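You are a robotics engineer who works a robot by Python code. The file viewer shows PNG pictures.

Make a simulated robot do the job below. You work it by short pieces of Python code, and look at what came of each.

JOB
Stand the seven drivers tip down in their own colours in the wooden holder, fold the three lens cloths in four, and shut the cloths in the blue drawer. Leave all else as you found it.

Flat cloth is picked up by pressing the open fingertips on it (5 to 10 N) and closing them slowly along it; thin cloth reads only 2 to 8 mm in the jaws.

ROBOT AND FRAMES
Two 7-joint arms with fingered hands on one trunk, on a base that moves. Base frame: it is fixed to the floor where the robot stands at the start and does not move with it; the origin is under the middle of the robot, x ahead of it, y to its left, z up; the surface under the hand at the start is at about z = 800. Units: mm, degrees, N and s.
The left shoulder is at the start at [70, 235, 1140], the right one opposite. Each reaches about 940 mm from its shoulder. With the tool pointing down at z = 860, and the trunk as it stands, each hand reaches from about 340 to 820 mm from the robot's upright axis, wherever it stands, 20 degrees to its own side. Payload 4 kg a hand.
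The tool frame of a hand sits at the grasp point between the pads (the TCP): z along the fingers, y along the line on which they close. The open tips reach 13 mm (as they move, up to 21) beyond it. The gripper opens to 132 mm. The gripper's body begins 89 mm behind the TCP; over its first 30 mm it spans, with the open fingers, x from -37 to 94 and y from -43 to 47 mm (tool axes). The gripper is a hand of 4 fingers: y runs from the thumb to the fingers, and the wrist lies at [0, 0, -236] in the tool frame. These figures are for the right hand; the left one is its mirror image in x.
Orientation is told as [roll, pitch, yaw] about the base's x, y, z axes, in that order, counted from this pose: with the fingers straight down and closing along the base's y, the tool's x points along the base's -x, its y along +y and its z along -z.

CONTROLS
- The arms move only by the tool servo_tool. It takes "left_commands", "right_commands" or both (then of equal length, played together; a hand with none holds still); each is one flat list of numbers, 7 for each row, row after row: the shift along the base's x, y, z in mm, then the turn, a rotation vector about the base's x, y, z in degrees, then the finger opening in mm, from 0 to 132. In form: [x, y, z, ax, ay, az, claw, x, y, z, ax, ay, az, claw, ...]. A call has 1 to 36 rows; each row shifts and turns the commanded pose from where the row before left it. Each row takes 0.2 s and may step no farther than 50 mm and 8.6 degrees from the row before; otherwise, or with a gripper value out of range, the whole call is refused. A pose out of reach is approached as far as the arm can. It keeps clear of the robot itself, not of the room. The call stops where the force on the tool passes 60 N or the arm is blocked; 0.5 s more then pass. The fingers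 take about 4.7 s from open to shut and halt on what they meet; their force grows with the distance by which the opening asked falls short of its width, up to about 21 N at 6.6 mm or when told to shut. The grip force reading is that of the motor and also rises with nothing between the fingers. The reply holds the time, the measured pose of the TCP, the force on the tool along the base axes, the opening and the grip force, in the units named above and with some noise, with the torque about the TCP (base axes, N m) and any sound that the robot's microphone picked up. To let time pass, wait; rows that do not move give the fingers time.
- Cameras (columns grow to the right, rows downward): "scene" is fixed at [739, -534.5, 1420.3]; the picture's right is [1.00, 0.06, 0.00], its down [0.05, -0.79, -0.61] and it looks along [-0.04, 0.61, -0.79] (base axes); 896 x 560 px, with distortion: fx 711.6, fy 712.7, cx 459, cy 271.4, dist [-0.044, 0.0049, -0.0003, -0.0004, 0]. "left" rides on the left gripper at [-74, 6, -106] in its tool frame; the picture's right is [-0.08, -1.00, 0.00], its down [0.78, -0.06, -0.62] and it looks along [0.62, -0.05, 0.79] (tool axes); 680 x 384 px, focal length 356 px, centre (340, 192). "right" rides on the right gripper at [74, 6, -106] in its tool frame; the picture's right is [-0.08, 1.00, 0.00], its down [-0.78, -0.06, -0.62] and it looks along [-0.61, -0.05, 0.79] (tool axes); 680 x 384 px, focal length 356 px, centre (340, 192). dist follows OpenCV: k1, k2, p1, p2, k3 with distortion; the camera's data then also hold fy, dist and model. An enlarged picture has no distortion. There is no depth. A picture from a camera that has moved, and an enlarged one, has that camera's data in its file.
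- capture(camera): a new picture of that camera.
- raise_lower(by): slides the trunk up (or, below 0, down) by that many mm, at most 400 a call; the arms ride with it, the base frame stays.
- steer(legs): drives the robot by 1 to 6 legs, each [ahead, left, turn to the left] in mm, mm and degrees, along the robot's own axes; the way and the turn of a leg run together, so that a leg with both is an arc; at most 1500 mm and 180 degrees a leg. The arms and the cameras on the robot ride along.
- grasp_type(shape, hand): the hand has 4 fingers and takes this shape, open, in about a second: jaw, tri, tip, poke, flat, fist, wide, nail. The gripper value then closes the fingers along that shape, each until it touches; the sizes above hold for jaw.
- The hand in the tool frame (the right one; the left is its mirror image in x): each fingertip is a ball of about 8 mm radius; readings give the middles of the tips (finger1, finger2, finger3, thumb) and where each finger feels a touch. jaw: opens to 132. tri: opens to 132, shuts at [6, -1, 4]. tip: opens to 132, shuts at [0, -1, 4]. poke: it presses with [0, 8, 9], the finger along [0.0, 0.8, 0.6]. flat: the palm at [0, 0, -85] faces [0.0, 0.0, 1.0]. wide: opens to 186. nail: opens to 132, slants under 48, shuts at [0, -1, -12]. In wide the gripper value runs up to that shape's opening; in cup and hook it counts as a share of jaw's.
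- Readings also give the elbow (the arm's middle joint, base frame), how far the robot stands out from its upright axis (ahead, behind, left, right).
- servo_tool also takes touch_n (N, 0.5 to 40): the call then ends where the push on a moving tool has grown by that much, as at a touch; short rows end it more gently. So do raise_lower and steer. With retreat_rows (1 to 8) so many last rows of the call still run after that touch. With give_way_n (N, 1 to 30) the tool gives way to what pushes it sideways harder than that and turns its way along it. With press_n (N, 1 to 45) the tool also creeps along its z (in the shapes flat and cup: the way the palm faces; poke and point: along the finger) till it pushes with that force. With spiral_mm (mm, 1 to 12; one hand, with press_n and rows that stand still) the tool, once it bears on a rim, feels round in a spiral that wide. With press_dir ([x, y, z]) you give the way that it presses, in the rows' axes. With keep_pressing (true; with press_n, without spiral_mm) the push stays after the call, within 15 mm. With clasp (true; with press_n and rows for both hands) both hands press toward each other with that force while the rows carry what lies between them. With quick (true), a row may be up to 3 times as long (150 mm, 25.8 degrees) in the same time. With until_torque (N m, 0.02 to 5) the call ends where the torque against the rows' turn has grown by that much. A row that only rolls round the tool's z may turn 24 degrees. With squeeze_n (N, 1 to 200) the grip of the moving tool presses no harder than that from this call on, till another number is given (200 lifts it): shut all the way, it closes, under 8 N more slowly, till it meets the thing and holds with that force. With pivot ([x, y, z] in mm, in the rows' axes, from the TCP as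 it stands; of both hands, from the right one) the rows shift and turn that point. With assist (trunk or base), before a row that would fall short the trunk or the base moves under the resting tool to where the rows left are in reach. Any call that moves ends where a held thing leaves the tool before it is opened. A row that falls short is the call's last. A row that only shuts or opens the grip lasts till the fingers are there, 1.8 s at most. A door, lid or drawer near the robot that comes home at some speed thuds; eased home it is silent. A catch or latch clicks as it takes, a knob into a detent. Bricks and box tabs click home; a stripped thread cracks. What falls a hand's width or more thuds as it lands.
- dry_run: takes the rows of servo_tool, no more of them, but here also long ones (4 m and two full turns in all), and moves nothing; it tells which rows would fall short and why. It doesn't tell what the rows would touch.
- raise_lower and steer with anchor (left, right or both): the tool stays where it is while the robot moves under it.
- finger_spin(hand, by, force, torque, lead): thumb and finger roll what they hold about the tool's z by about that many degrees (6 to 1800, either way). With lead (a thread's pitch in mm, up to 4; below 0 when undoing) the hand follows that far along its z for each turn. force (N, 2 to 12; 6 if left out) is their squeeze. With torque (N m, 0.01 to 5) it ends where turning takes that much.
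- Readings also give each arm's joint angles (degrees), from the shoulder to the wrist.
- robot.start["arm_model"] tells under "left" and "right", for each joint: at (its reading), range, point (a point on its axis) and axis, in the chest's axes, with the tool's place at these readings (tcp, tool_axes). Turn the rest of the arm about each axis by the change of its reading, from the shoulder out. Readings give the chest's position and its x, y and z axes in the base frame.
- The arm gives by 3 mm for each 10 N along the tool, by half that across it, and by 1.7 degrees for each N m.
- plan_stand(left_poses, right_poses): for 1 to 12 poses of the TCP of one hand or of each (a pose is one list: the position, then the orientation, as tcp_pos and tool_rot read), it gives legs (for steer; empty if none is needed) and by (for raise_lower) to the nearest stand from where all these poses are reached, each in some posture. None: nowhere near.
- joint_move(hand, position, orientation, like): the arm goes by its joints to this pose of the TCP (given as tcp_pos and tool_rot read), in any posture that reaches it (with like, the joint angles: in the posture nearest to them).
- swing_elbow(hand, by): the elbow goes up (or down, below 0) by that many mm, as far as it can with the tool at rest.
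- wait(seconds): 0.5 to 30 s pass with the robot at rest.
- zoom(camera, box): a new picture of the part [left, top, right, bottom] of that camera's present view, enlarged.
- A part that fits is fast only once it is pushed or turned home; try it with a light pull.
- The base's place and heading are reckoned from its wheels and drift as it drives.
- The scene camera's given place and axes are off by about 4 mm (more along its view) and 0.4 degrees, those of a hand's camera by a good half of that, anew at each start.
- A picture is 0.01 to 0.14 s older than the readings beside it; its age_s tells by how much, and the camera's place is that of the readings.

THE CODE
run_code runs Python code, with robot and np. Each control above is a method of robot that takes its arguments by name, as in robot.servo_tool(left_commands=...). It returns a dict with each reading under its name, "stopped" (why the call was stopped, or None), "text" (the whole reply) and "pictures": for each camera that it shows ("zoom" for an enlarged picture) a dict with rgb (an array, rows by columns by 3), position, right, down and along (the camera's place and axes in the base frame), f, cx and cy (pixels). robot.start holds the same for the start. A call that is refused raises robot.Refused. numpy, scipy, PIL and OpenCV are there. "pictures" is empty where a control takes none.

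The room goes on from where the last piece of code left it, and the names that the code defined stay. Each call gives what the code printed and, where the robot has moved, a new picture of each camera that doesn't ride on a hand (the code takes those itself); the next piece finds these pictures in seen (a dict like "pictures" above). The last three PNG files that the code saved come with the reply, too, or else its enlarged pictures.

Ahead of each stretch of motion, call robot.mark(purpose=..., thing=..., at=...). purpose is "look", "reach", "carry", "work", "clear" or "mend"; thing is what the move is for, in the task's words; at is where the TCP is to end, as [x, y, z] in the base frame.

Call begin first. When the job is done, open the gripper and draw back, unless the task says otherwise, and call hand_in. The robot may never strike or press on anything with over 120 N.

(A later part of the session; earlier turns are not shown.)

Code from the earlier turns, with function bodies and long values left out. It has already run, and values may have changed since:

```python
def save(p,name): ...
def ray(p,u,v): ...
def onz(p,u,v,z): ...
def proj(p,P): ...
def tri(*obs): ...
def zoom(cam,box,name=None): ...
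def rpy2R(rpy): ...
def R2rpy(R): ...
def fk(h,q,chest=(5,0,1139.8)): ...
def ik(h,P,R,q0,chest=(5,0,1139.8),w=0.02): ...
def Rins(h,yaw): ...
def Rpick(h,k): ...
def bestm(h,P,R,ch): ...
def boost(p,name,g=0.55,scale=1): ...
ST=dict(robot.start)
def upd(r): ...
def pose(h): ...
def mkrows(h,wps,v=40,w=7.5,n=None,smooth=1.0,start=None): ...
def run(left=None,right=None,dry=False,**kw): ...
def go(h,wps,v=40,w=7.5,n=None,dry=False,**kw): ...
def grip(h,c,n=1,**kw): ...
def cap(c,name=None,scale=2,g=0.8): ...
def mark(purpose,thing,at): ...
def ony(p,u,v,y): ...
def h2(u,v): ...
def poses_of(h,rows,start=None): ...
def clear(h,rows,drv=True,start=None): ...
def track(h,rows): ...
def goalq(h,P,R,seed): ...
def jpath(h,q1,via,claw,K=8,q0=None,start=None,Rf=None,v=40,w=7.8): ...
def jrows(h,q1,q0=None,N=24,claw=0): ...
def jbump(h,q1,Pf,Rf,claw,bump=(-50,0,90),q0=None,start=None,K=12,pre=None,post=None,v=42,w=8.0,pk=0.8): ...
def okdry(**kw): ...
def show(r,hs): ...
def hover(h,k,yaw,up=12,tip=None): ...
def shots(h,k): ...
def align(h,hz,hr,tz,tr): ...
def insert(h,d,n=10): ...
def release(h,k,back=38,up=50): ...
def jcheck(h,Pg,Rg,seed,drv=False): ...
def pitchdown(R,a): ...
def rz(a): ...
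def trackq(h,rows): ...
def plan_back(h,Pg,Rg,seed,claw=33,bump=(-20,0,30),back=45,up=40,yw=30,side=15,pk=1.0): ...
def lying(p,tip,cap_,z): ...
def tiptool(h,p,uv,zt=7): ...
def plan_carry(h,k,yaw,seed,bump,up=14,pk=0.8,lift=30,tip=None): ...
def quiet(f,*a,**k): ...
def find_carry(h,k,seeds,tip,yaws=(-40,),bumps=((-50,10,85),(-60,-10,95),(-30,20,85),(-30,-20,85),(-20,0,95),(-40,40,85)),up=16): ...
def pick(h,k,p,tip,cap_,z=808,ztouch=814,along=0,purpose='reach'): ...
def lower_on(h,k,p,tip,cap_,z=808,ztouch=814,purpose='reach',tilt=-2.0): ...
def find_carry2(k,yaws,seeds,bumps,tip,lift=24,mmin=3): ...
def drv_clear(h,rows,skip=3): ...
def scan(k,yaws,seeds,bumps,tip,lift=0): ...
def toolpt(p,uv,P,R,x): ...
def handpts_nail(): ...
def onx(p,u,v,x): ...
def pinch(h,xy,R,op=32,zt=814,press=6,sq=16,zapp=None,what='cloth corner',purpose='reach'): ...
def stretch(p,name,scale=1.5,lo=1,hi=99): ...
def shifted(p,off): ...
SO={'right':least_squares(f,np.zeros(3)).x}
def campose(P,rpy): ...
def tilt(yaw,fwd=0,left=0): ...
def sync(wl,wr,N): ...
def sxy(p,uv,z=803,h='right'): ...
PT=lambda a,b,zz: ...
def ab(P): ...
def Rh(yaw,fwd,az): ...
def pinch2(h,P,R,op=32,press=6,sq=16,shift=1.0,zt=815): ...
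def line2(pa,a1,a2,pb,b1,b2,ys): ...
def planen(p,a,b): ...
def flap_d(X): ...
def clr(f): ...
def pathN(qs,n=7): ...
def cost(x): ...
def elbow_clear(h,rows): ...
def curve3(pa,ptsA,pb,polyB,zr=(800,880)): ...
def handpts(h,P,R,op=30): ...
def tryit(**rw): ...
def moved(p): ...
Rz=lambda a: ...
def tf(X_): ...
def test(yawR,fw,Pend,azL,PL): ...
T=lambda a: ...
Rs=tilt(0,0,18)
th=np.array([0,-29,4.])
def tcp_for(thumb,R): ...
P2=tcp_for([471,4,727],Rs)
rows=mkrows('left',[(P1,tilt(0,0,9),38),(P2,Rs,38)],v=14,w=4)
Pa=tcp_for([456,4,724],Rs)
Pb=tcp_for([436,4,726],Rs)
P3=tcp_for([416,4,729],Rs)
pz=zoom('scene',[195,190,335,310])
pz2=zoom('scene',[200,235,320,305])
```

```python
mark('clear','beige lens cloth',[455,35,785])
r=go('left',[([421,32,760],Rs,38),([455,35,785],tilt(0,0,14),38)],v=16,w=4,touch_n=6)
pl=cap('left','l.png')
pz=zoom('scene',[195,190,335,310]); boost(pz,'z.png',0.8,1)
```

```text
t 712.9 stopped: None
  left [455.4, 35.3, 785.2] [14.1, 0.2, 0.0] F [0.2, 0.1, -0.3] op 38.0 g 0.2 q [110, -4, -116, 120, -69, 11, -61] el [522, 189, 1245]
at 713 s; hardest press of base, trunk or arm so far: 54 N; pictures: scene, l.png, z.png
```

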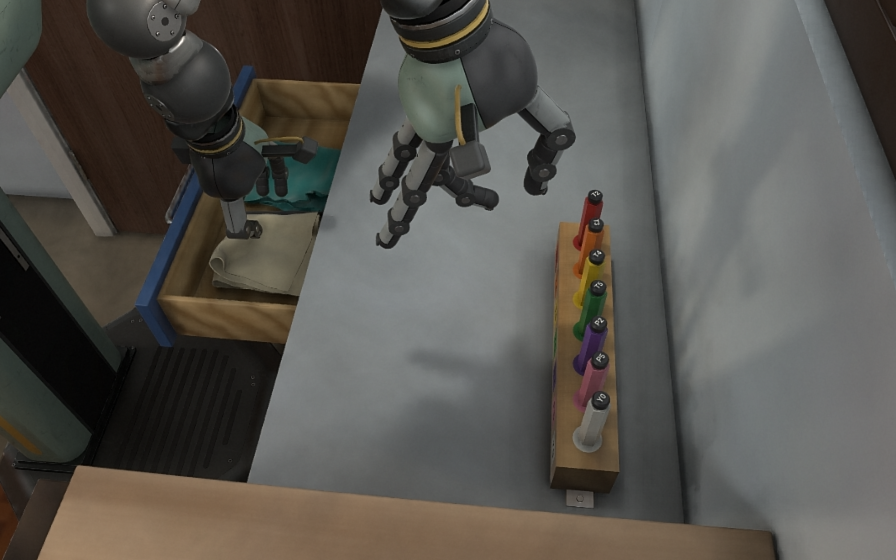

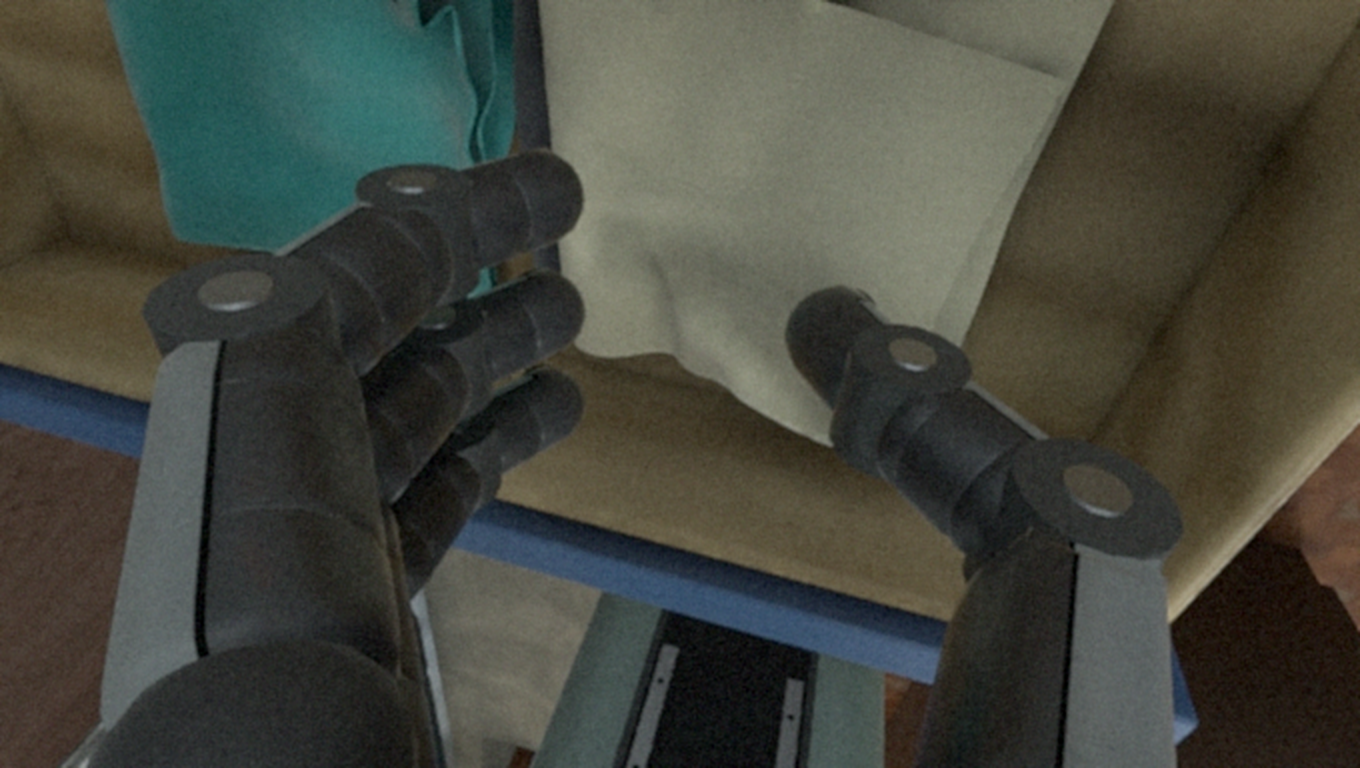

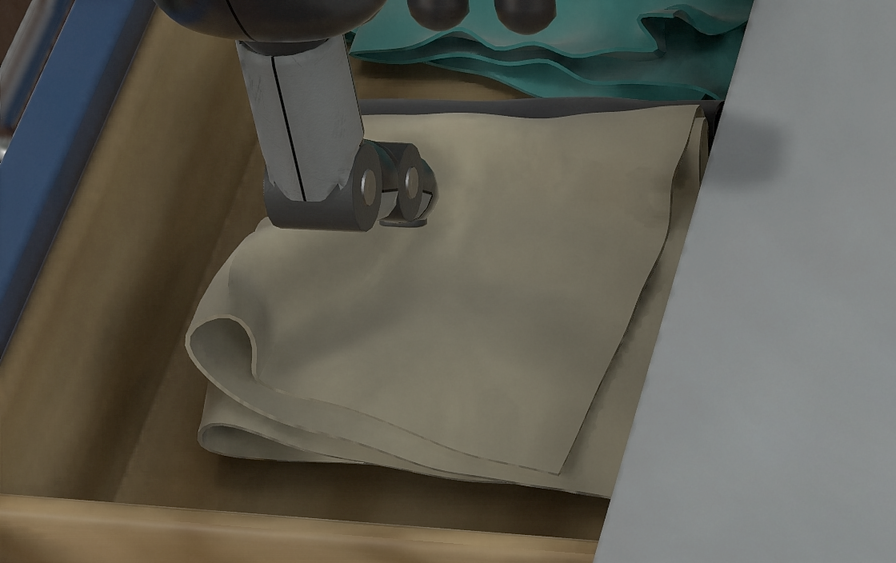

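```python
def campose(P,R):
    P0,R0=pose('left'); q=dict(pl)
    M=R@R0.T
    q['position']=np.array(P)+M@(np.array(pl['position'])-P0)
    for k in ('right','down','along'): q[k]=M@np.array(pl[k])
    return q
old=campose([471.2,29.8,740.2],tilt(0,0,17.7))
for nm,uv,z in (('top old',(1033,141),712),('2nd',(1115,130),708),('3rd/4th',(1082,76),700),('grey',(1008,45),700),('spine far',(430,38),716),('near low',(905,605),703)):
    print(nm, onz(old,uv[0]/2,uv[1]/2,z).round(0))
for nm,uv,z in (('top',(1062,80),710),('2nd edge',(1112,0),706),('top edge mid',(820,0),714)):
    print(nm, onz(pl,uv[0]/2,uv[1]/2,z).round(0))
ps=shifted(pz,SO['left'])
```

```text
top old [509. -19. 712.]
2nd [511. -31. 708.]
3rd/4th [517. -25. 700.]
grey [520. -12. 700.]
spine far [510.  92. 716.]
near low [374. -33. 703.]
top [492. -28. 710.]
2nd edge [507. -33. 706.]
top edge mid [502.  26. 714.]
at 713 s; hardest press of base, trunk or arm so far: 54 N; pictures: none, as the robot has not moved
```

```python
X,e=tri((pl,*h2(1062,80)),(ps,559,473)); print(X.round(1),e)
for uv in ((258,380),(330,402),(400,430),(480,458),(559,473)):
    print(uv,[onz(ps,*uv,z).round(0) for z in (X[2],X[2]+6)])
print('loop top',[onz(ps,225,317,z).round(0) for z in (725,735,745)])
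Rs=tilt(0,0,16)
```

```text
[487.  -30.8 701.5] [3.24, 3.24]
(258, 380) [array([395.,  -5., 702.]), array([398.,  -9., 708.])]
(330, 402) [array([416., -11., 702.]), array([419., -15., 708.])]
(400, 430) [array([438., -19., 702.]), array([440., -23., 708.])]
(480, 458) [array([461., -27., 702.]), array([464., -31., 708.])]
(559, 473) [array([484., -31., 702.]), array([486., -35., 708.])]
loop top [array([391.,  -2., 725.]), array([396.,  -9., 735.]), array([401., -17., 745.])]
at 713 s; hardest press of base, trunk or arm so far: 54 N; pictures: none, as the robot has not moved
```

```python
Rs=tilt(0,0,17)
Pa=tcp_for([460,-9,730],Rs); Pb=tcp_for([460,-9,708],Rs)
mark('mend','beige lens cloth',Pb)
r=go('left',[(Pa,Rs,38)],v=16,w=4)
r=go('left',[(Pb,Rs,38)],v=2,w=4,touch_n=0.8)
P,R=pose('left'); print('thumb',(P+R@th).round(1),ST['left_touch'])
pl=cap('left','l.png')
pz=zoom('scene',[195,190,335,310]); boost(pz,'z.png',0.8,1)
```

```text
t 714.3 stopped: None
  left [459.5, 16.9, 742.3] [17.1, 0.0, 0.0] F [0.1, 0.0, 0.0] op 38.0 g 0.0 q [105, -11, -121, 112, -69, 10, -62] el [522, 147, 1210]
t 717.0 stopped: stopped in row 11 (left hand): the force on the tool changed by as much as was asked; the commanded pose now lies on the row's line, as far along as the tool got
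  left [459.8, 18.5, 727.9] [17.1, 0.0, 0.0] F [0.3, 0.0, 0.1] op 38.0 g 0.0 q [103, -12, -122, 110, -68, 9, -62] el [524, 145, 1199]
thumb [459.8  -8.  715.5] [None, None, [29.9, 55.8, -43.4], None]
at 717 s; hardest press of base, trunk or arm so far: 54 N; pictures: scene, l.png, z.png
```

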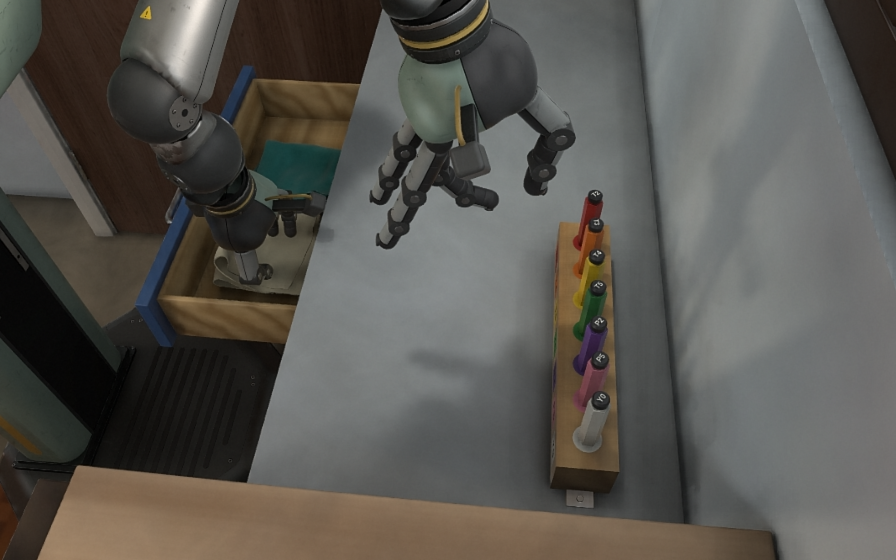

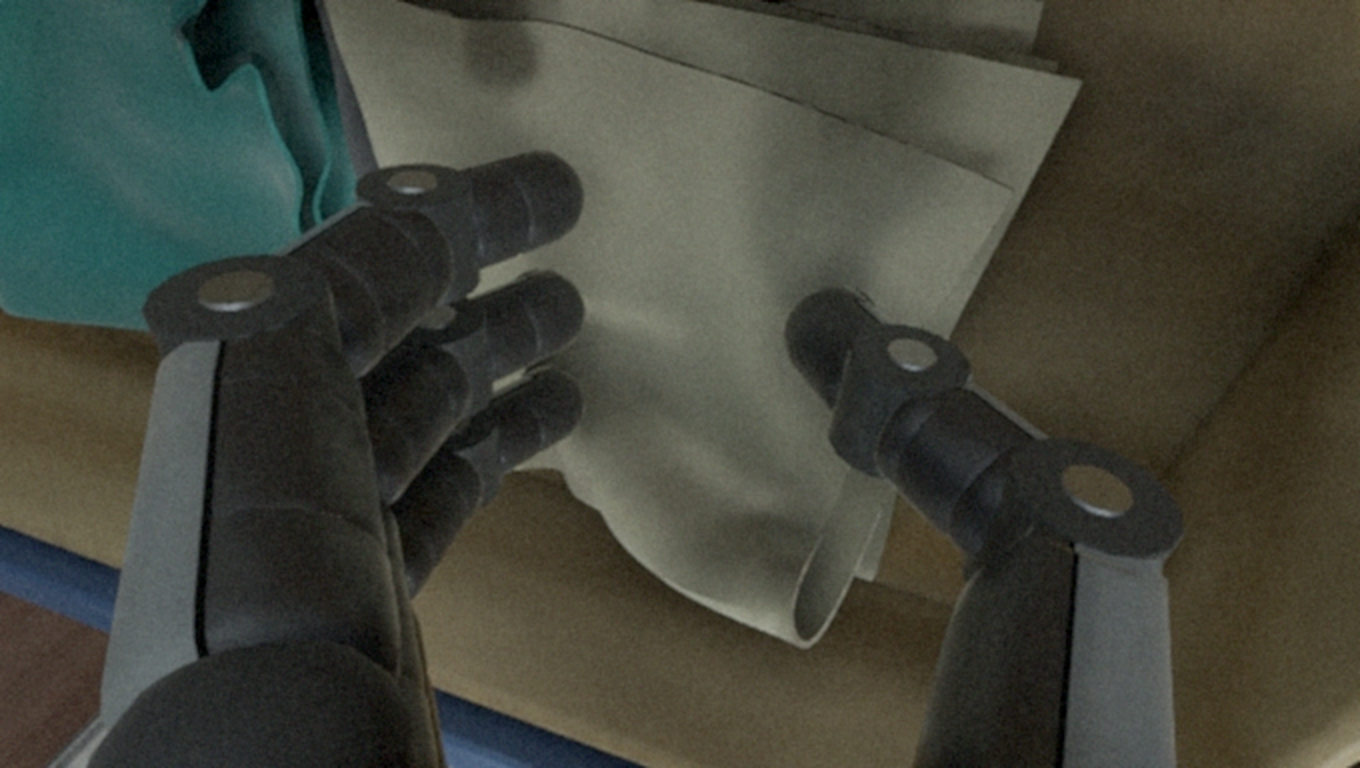

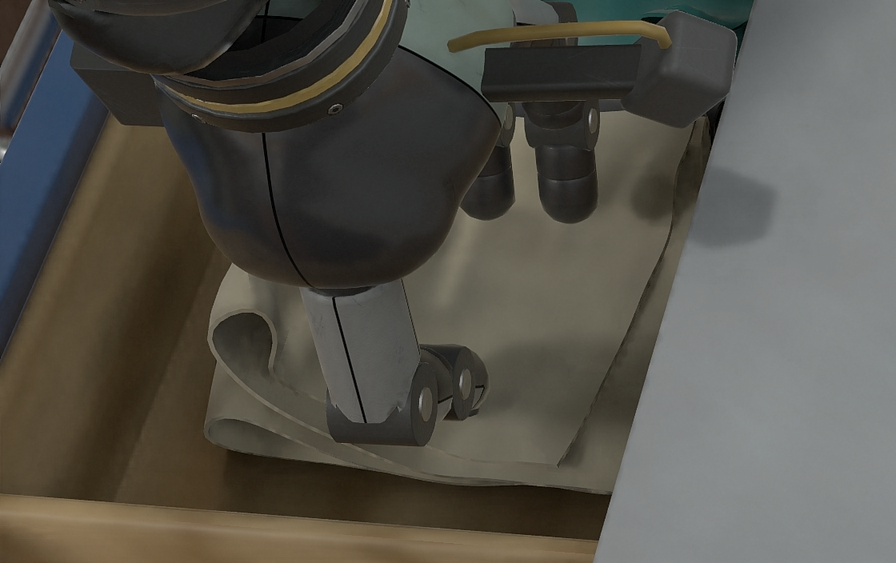

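```python
P,R=pose('left')
mark('mend','beige lens cloth',P+[11,0,-2])
rows=np.array([[0.5,0,-1.2,0,0,0,38],[1.5,0,-0.6,0,0,0,38]]+[[3,0,0,0,0,0,38]]*3)
r=run(left=rows)
P,R=pose('left'); print('thumb',(P+R@th).round(1))
pl=cap('left','l.png')
pz=zoom('scene',[195,190,335,310]); boost(pz,'z.png',0.8,1)
```

```text
t 718.4 stopped: None
  left [470.7, 18.0, 725.8] [17.1, 0.0, 0.0] F [-0.7, 0.0, 1.2] op 38.0 g 0.1 q [103, -11, -123, 109, -68, 9, -64] el [524, 147, 1199]
thumb [470.7  -8.5 713.4]
at 719 s; hardest press of base, trunk or arm so far: 54 N; pictures: scene, l.png, z.png
```

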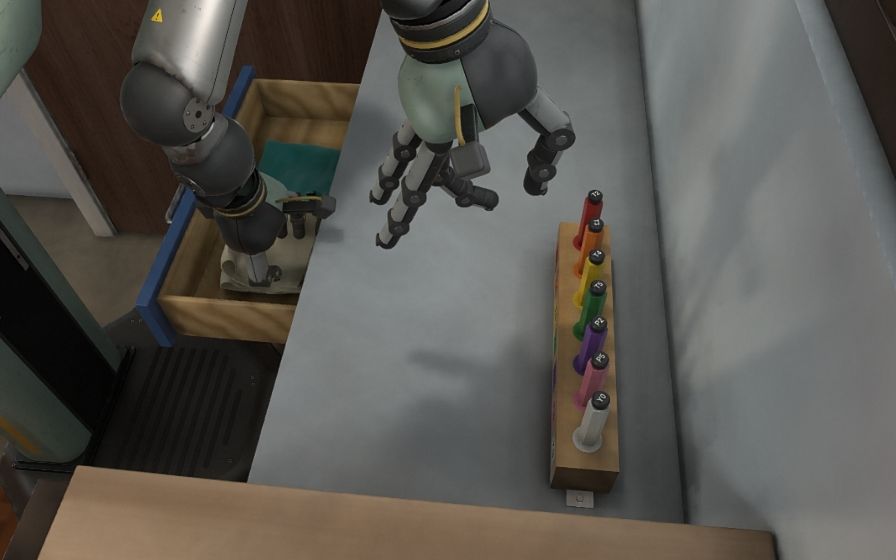

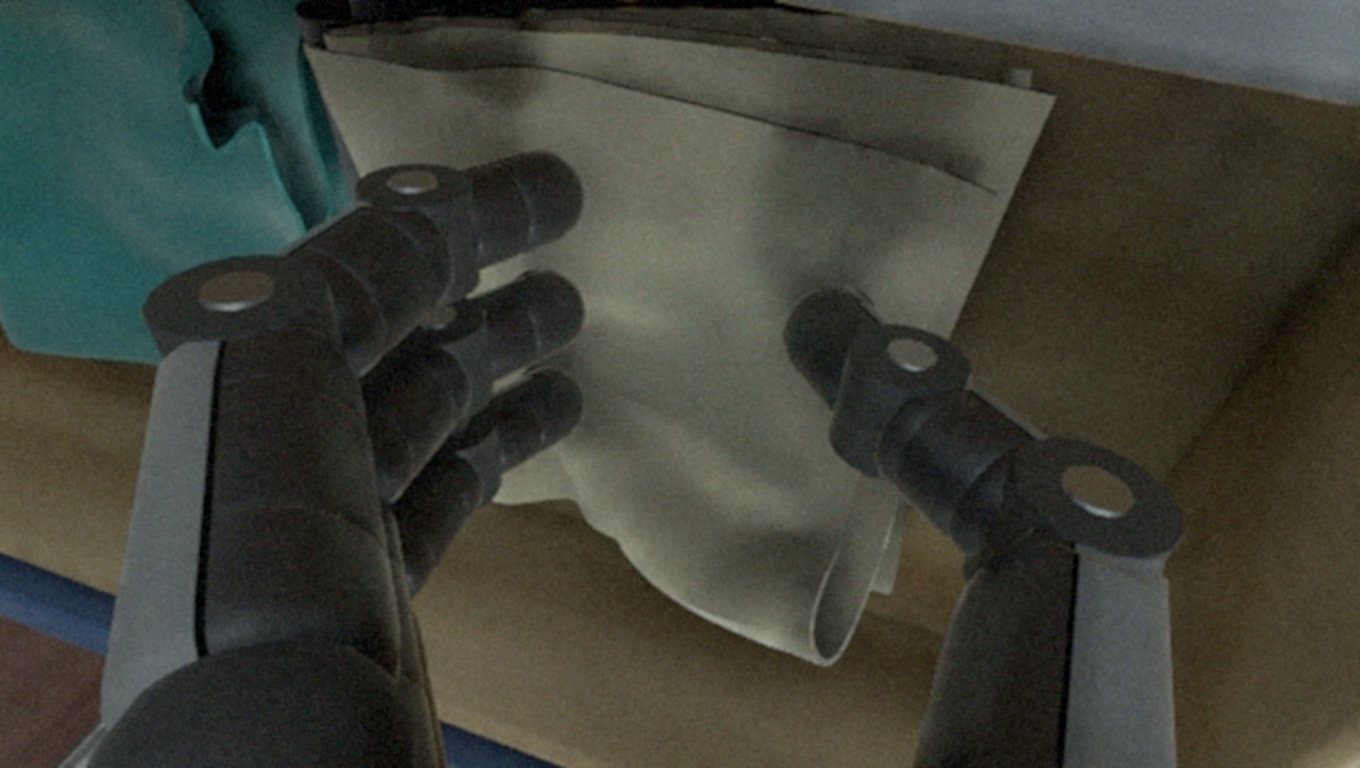

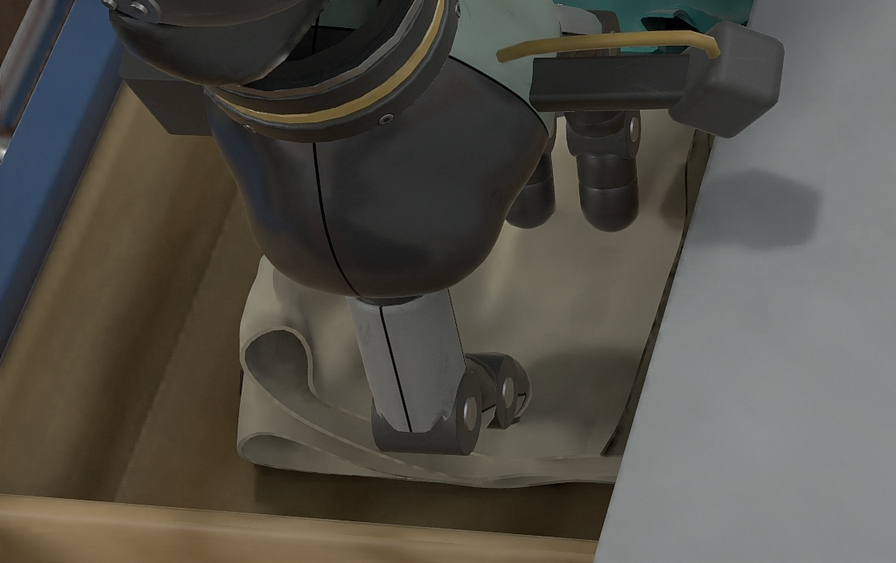

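```python
P,R=pose('left')
mark('clear','beige lens cloth',[478,30,790])
r=go('left',[(P+[0,0,14],R,38),([478,30,790],tilt(0,0,12),38)],v=16,w=4)
pl=cap('left','l.png')
pz=zoom('scene',[195,190,335,310]); boost(pz,'z.png',0.8,1)
```

```text
t 720.4 stopped: None
  left [477.9, 30.3, 790.3] [12.0, -0.4, 0.0] F [0.2, -0.3, 0.2] op 38.7 g 0.0 q [111, -1, -116, 118, -68, 11, -64] el [523, 203, 1248]
at 720 s; hardest press of base, trunk or arm so far: 54 N; pictures: scene, l.png, z.png
```

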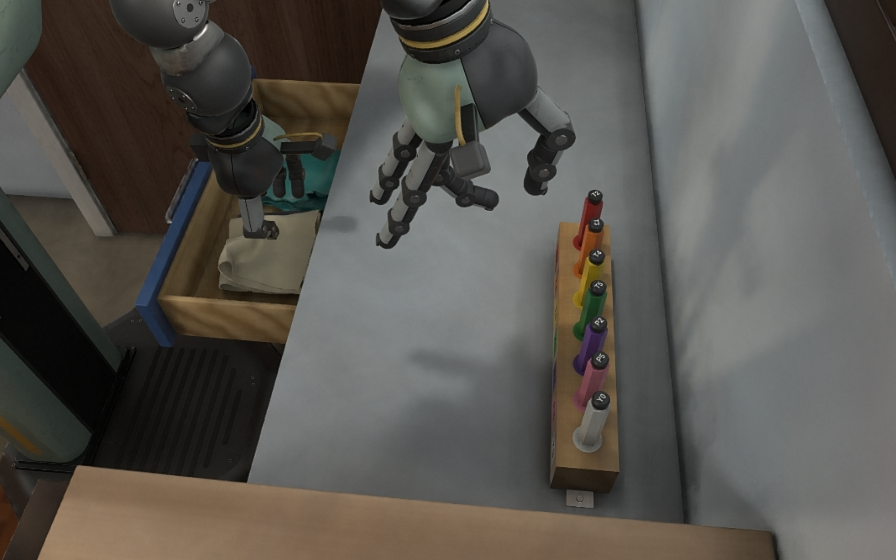

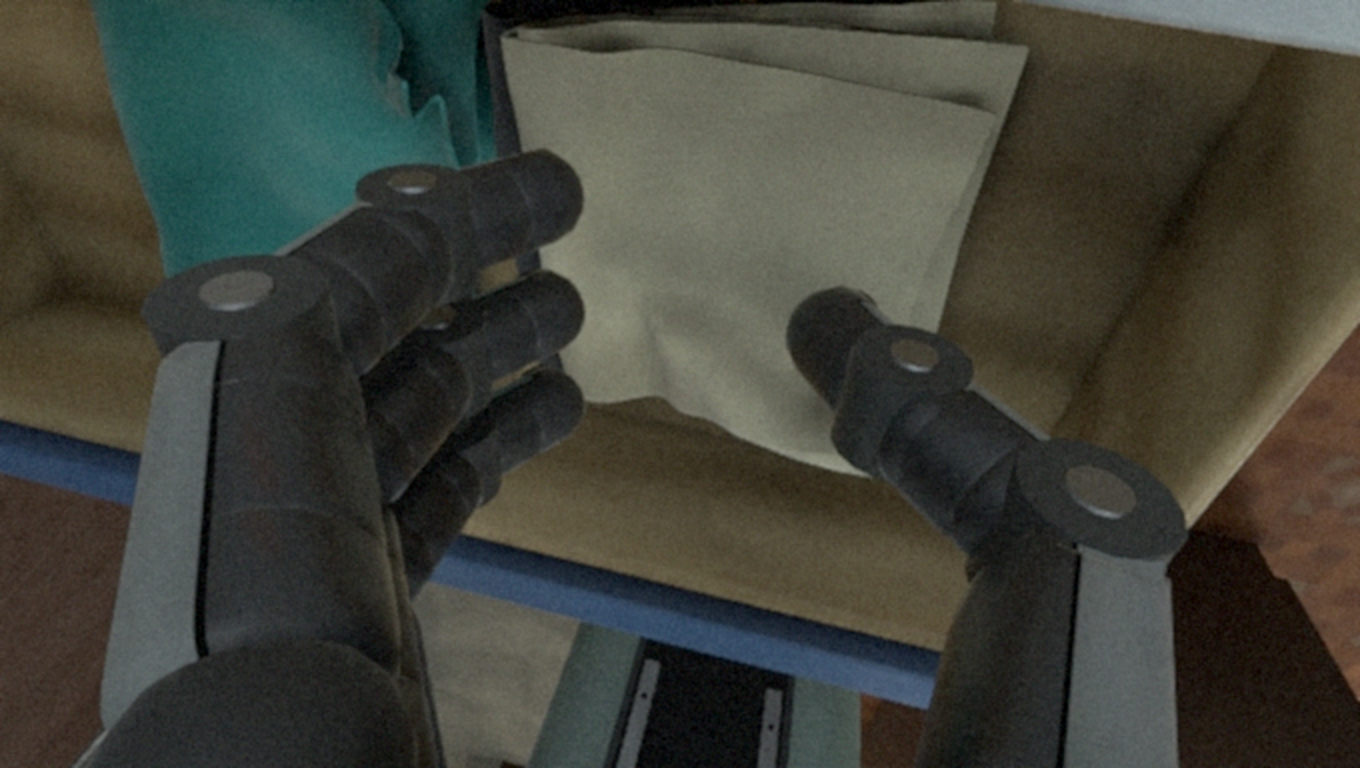

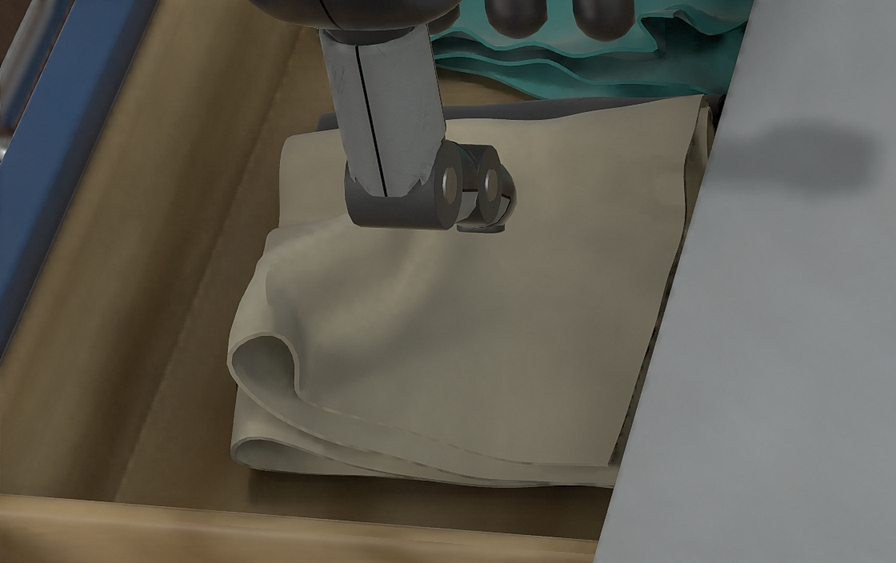

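```python
for nm,uv,z in (('top',(992,112),709),('2nd',(1028,47),705),('3rd',(993,36),701),('4th',(995,3),697),('spine far',(503,38),714),('spine near',(585,402),712),('loop',(868,476),725)):
    print(nm, onz(pl,*h2(*uv),z).round(0))
ps=shifted(pz,SO['left'])
print('loop top',[onz(ps,262,335,z).round(0) for z in (720,730,740)], 'loop foot',onz(ps,303,400,712).round(0))
z1=zoom('left',[230,0,560,186]); boost(z1,'l.png',0.6,1)
z2=zoom('scene',[225,110,365,230]); boost(z2,'z.png',0.7,1)
```

```text
top [505. -26. 709.]
2nd [519. -30. 705.]
3rd [519. -22. 701.]
4th [526. -21. 697.]
spine far [507.  95. 714.]
spine near [393.  75. 712.]
loop [397. -22. 725.]
loop top [array([400.,  -3., 720.]), array([405., -11., 730.]), array([410., -19., 740.])] loop foot [414. -18. 712.]
at 720 s; hardest press of base, trunk or arm so far: 54 N; pictures: l.png, z.png
```

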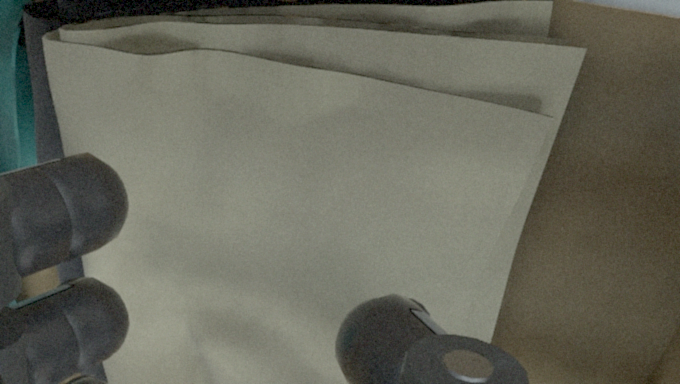

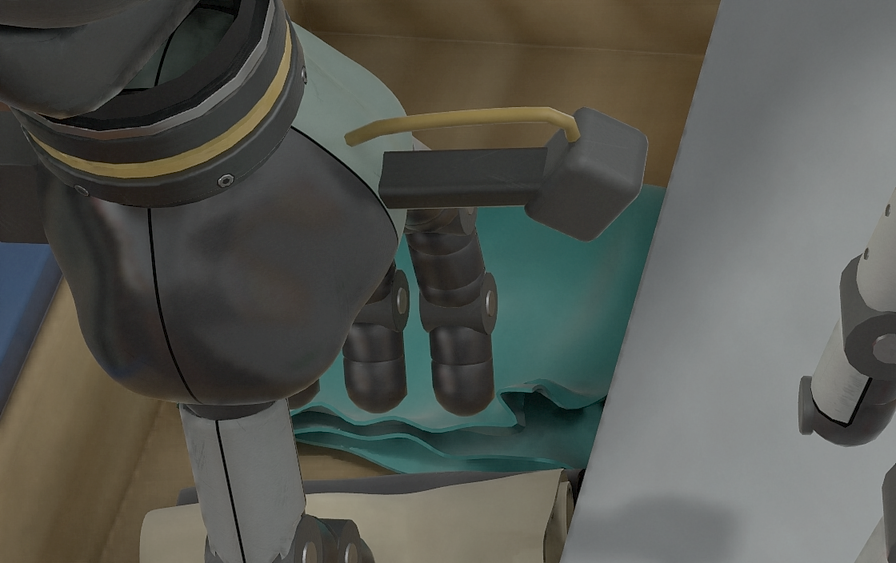

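```python
P0,R0=pose('left')
def plan(B,y,f0,f1,az=0):
    Rl=Rh(0,f0*0.6,az*0.6); Pl=np.array([285+B,y*0.8+6,850.])
    Ra=Rh(0,f0,az); Rb=Rh(0,f1,az)
    r1=mkrows('left',[(P0+[3,0,35],None,38),(Pl,Rl,38)],v=35,w=6)
    r2=mkrows('left',[([300+B,y,790],Ra,38),([312+B,y,725],Ra,38)],v=35,w=6,start=(Pl,Rl))
    r3=mkrows('left',[([525+B,y-4,725],Rb,38)],v=25,w=6,start=(np.array([312+B,y,725.]),Ra))
    return r1,r2,r3
for B,y,f0,f1,az in ((200,-35,45,45,0),(200,-35,45,45,-20),(200,230,45,45,0),(240,230,45,45,0),(200,-35,35,45,0),(160,-35,35,45,0)):
    r1,r2,r3=plan(B,y,f0,f1,az)
    print('---',B,y,f0,f1,az,tryit(left=np.vstack([r1,r2,r3])))
    elbow_clear('left',r1); elbow_clear('left',np.vstack([r1,r2])); elbow_clear('left',np.vstack([r1,r2,r3]))
print(robot.start['arm_model']['left'])
```

```text
--- 200 -35 45 45 0 left hand would fall short: row 11, 12 (row 11: the arm would meet the robot's body; short by 19.0 mm and 6.0 degrees; another posture of the arm reaches the last pose; w
elbow: flap 440 left wall 334 q end [ 120.  -10. -109.  132.  -73.  -11.  -39.] [ 488.  149. 1299.]
elbow: flap 380 left wall 334 q end [  96.  -20. -128.  119.  -81.  -42.  -35.] [ 511.   99. 1153.]
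elbow: flap 370 left wall 334 q end [  98.  -12. -135.   91.  -54.  -36.  -75.] [ 527.  148. 1168.]
--- 200 -35 45 45 -20 left hand would fall short: row 14 (row 14: the arm would meet the robot's body; short by 20.0 mm and 4.0 degrees; another posture of the arm reaches the last pose; with 
elbow: flap 456 left wall 332 q end [ 119.   -6. -110.  136.  -70.  -16.  -52.] [ 495.  176. 1299.]
elbow: flap 400 left wall 332 q end [  94.  -20. -134.  124.  -81.  -58.  -43.] [ 512.  101. 1141.]
elbow: flap 400 left wall 332 q end [ 104.   -4. -144.   99.  -25.  -38. -103.] [ 533.  196. 1197.]
--- 200 230 45 45 0 left hand would fall short: row 6, 7, 8, 9, 10, 11, 12 (row 6: joint 4, 5 at its end (1 is at the shoulder); short by 30.0 mm and 6.0 degrees; another posture of the arm 
elbow: flap 456 left wall 126 q end [ 109.   35. -110.  141.  -81.   -9.  -75.] [ 480.  417. 1230.]
elbow: flap 456 left wall 61 q end [  75.   45. -124.  141.  -81.  -86.  -76.] [ 444.  466. 1052.]
elbow: flap 456 left wall 61 q end [  99.   40. -140.  113.  -21.  -49. -127.] [ 473.  447. 1158.]
--- 240 230 45 45 0 left hand would fall short: row 6, 7, 8, 9, 10, 11, 12 (row 6: joint 4, 5 at its end (1 is at the shoulder); short by 10.0 mm and 2.0 degrees; another posture of the arm 
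elbow: flap 456 left wall 101 q end [ 107.   40. -108.  141.  -81.  -16.  -80.] [ 467.  442. 1214.]
elbow: flap 456 left wall 85 q end [  92.   26. -143.  136.  -74.  -78.  -59.] [ 514.  377. 1126.]
elbow: flap 456 left wall 74 q end [  98.   37. -138.  105.  -22.  -43. -127.] [ 482.  435. 1156.]
--- 200 -35 35 45 0 OK
elbow: flap 455 left wall 333 q end [ 119.   -5. -108.  130.  -70.   -6.  -47.] [ 497.  179. 1296.]
elbow: flap 372 left wall 333 q end [  96.  -20. -125.  117.  -81.  -35.  -37.] [ 510.   98. 1158.]
elbow: flap 372 left wall 333 q end [  98.  -12. -135.   91.  -54.  -36.  -75.] [ 528.  150. 1166.]
--- 160 -35 35 45 0 left hand would fall short: row 10, 11 (row 10: the arm would meet the robot's body; short by 20.0 mm and 5.0 degrees; another posture of the arm reaches the last pose; w
elbow: flap 444 left wall 335 q end [ 119.  -10. -105.  135.  -72.   -5.  -37.] [ 489.  152. 1299.]
elbow: flap 377 left wall 335 q end [  96.  -20. -124.  122.  -81.  -35.  -34.] [ 510.   98. 1156.]
elbow: flap 372 left wall 335 q end [  98.  -13. -134.   97.  -60.  -39.  -67.] [ 525.  140. 1166.]
{'at': [105.86, 35.46, -114.43, 89.17, -75.26, 13.09, -127.46], 'range': [[-66.0, 170.0], [-23.0, 147.0], [-147.0, 147.0], [2.0, 144.0], [-84.0, 84.0], [-115.0, 115.0], [-172.0, 172.0]], 'point': [[65.1, 162.1, 0.6], [65.1, 235.4, 0.6], [146.7, 295.8, 24.1], [356.5, 413.6, 71.2], [558.3, 226.8, 9.0], [572.6, 237.7, -67.4], [572.7, 237.8, -122.4]], 'axis': [[0.0, -1.0, -0.0001], [-0.2773, -0.0001, 0.9608], [-0.7826, -0.5801, -0.2259], [0.0219, 0.3371, -0.9412], [-0.7734, -0.5908, -0.2296], [-0.6071, 0.7947, 0.0001], [-0.0025, -0.002, 1.0]], 'slides': [False, False, False, False, False, False, False], 'tcp': [573.2, 238.2, -303.7], 'tool_axes': [[-1.0, 0.0014, -0.0025], [0.0014, 1.0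, 0.002], [0.0025, 0.002, -1.0]]}
at 720 s; hardest press of base, trunk or arm so far: 54 N; pictures: scene
```

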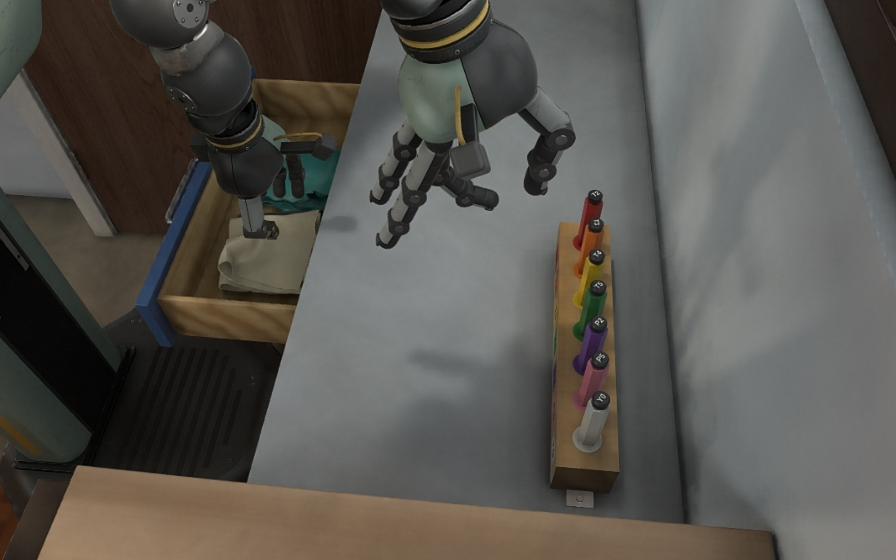

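```python
B=230
r1,r2,r3=plan(B,-38,36,45)
print(tryit(left=np.vstack([r1,r2,r3])))
mark('clear','beige lens cloth',[285+B,-24,850])
r=run(left=r1)
pz=zoom('scene',[140,60,400,360]); boost(pz,'z.png',0.8,1)
pl=cap('left','l.png')
```

```text
OK
t 722.5 stopped: None
  left [515.1, -25.0, 849.4] [0.1, -21.4, -0.2] F [-0.3, 0.3, -0.5] op 38.7 g 0.0 q [119, -4, -110, 127, -69, -6, -52] el [501, 188, 1296]
at 723 s; hardest press of base, trunk or arm so far: 54 N; pictures: scene, z.png, l.png
```

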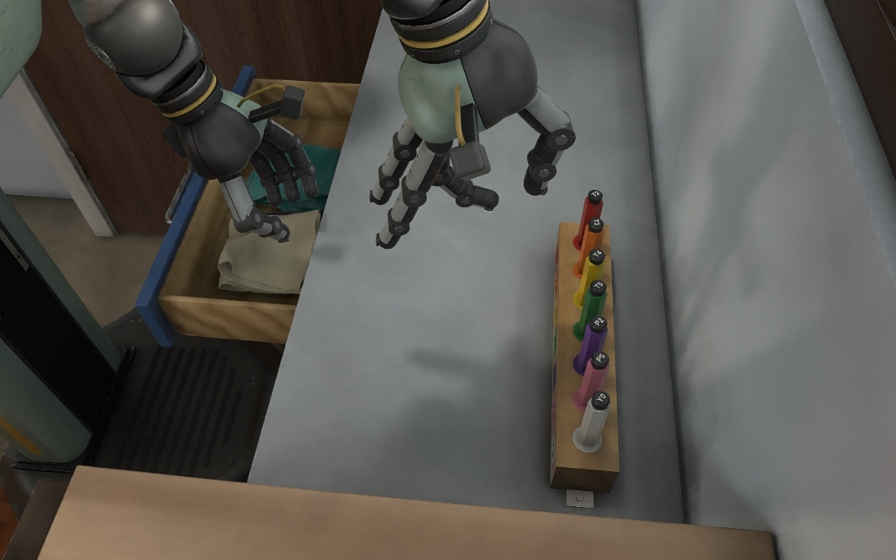

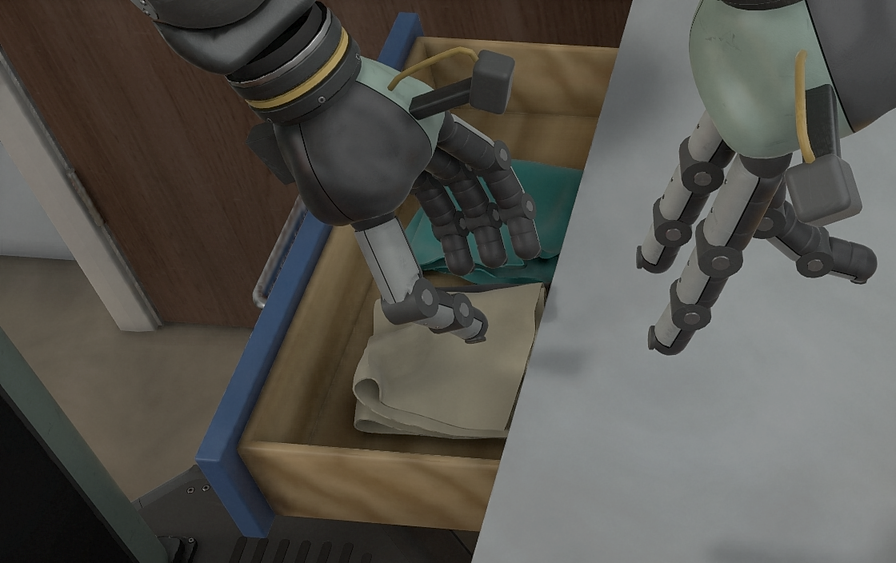

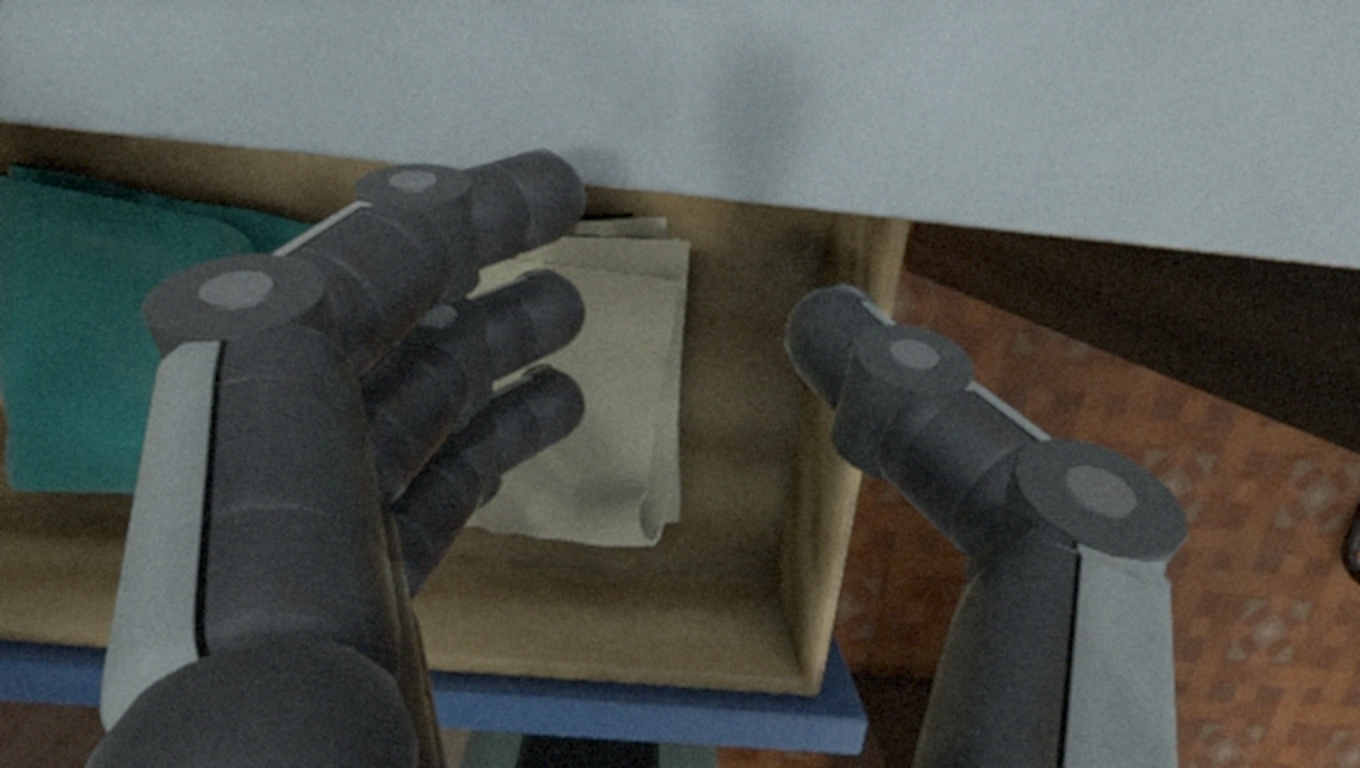

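```python
mark('reach','blue drawer',[285,-24,850])
r=upd(robot.steer(legs=[[-230,0,0]]))
print(r['text'][:900])
pz=zoom('scene',[100,60,400,380]); boost(pz,'z.png',0.8,1)
pl=cap('left','l.png')
```

```text
time_s: 724.8
left_tcp_pos: [287.1, -26.2, 849.2]
left_tool_rot: [0.1, -21.4, -0.6]
left_wrist_force: [0.1, -0.2, -0.2]
left_moment: [0.05, 0.01, 0.01]
left_opening: 38.7
left_gripper_force: 0.1
left_shape: jaw
left_fingertips: [[-22.7, 27.3, 4.4], [-0.4, 27.5, 5.2], [23.2, 26.3, 5.2], [0.0, -28.8, 3.4]]
left_joint angles: [118.9, -3.7, -110.3, 126.8, -69.0, -6.2, -51.8]
left_elbow: [273.7, 187.1, 1295.9]
right_tcp_pos: [520.0, -138.4, 1010.2]
right_tool_rot: [-17.8, 0.2, 99.6]
right_wrist_force: [0.0, -0.4, 0.2]
right_moment: [0.07, 0.02, 0.01]
right_opening: 20.8
right_gripper_force: 0.2
right_shape: tip
right_fingertips: [[23.0, 100.1, -9.9], [0.1, 17.9, 5.1], [-22.6, 103.8, -13.1], [-0.3, -20.4, 4.2]]
right_joint angles: [132.6, 24.3, -123.9, 95.5, -62.0, 21.2, -30.1]
right_elbow: [213.1, -351.0, 1346.9]
trunk travel left (down, up): [-618.0, 322.0]
robot x, y, heading: [-106.3, 9.4,
at 725 s; hardest press of base, trunk or arm so far: 54 N; pictures: scene, z.png, l.png
```

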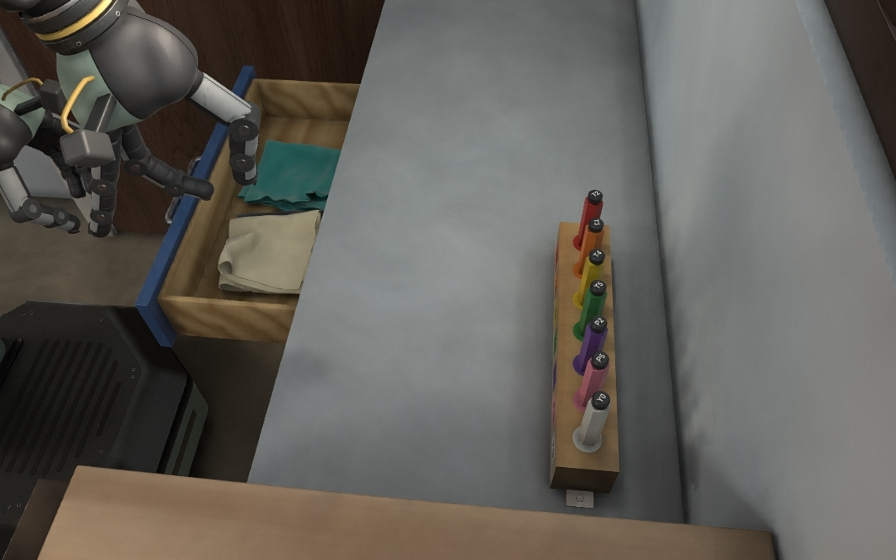

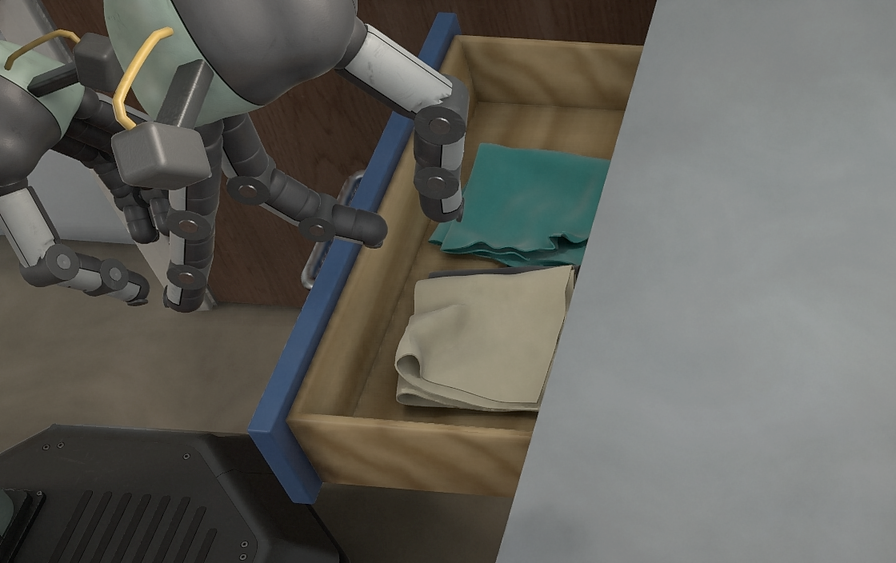

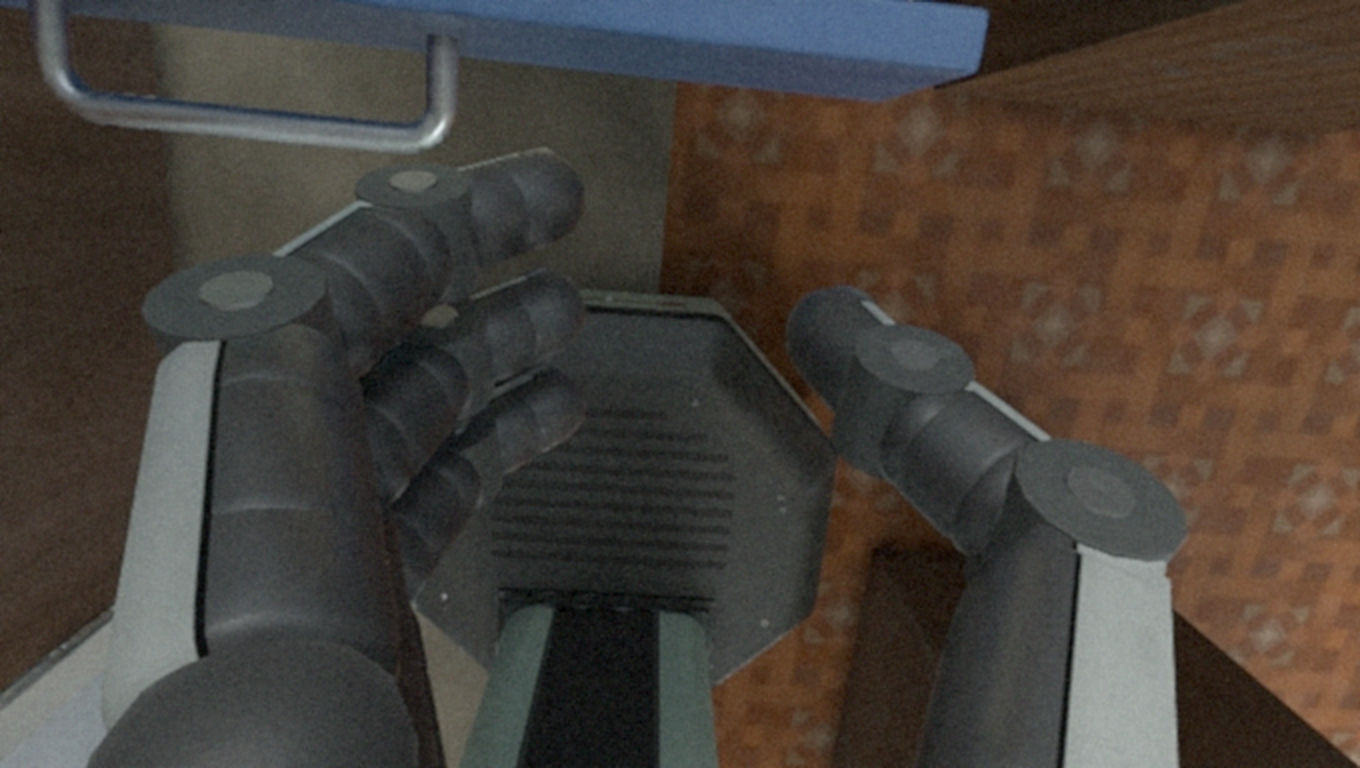

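```python
for nm,uv,z in (('top outer right',(980,72),771),('top outer mid',(440,20),771),('bottom outer',(880,100),687),('bar right',(437,132),731),('bar left',(72,100),731)):
    print(nm, onz(pl,*h2(*uv),z).round(0))
z2=zoom('scene',[230,135,350,220]); boost(z2,'z.png',0.7,1)
z3=zoom('scene',[510,180,650,470]); boost(z3,'d.png',0.8,1)
```

```text
top outer right [ 347. -104.  771.]
top outer mid [350.  38. 771.]
bottom outer [ 348. -102.  687.]
bar right [324.  52. 731.]
bar left [327. 164. 731.]
at 725 s; hardest press of base, trunk or arm so far: 54 N; pictures: z.png, d.png
```

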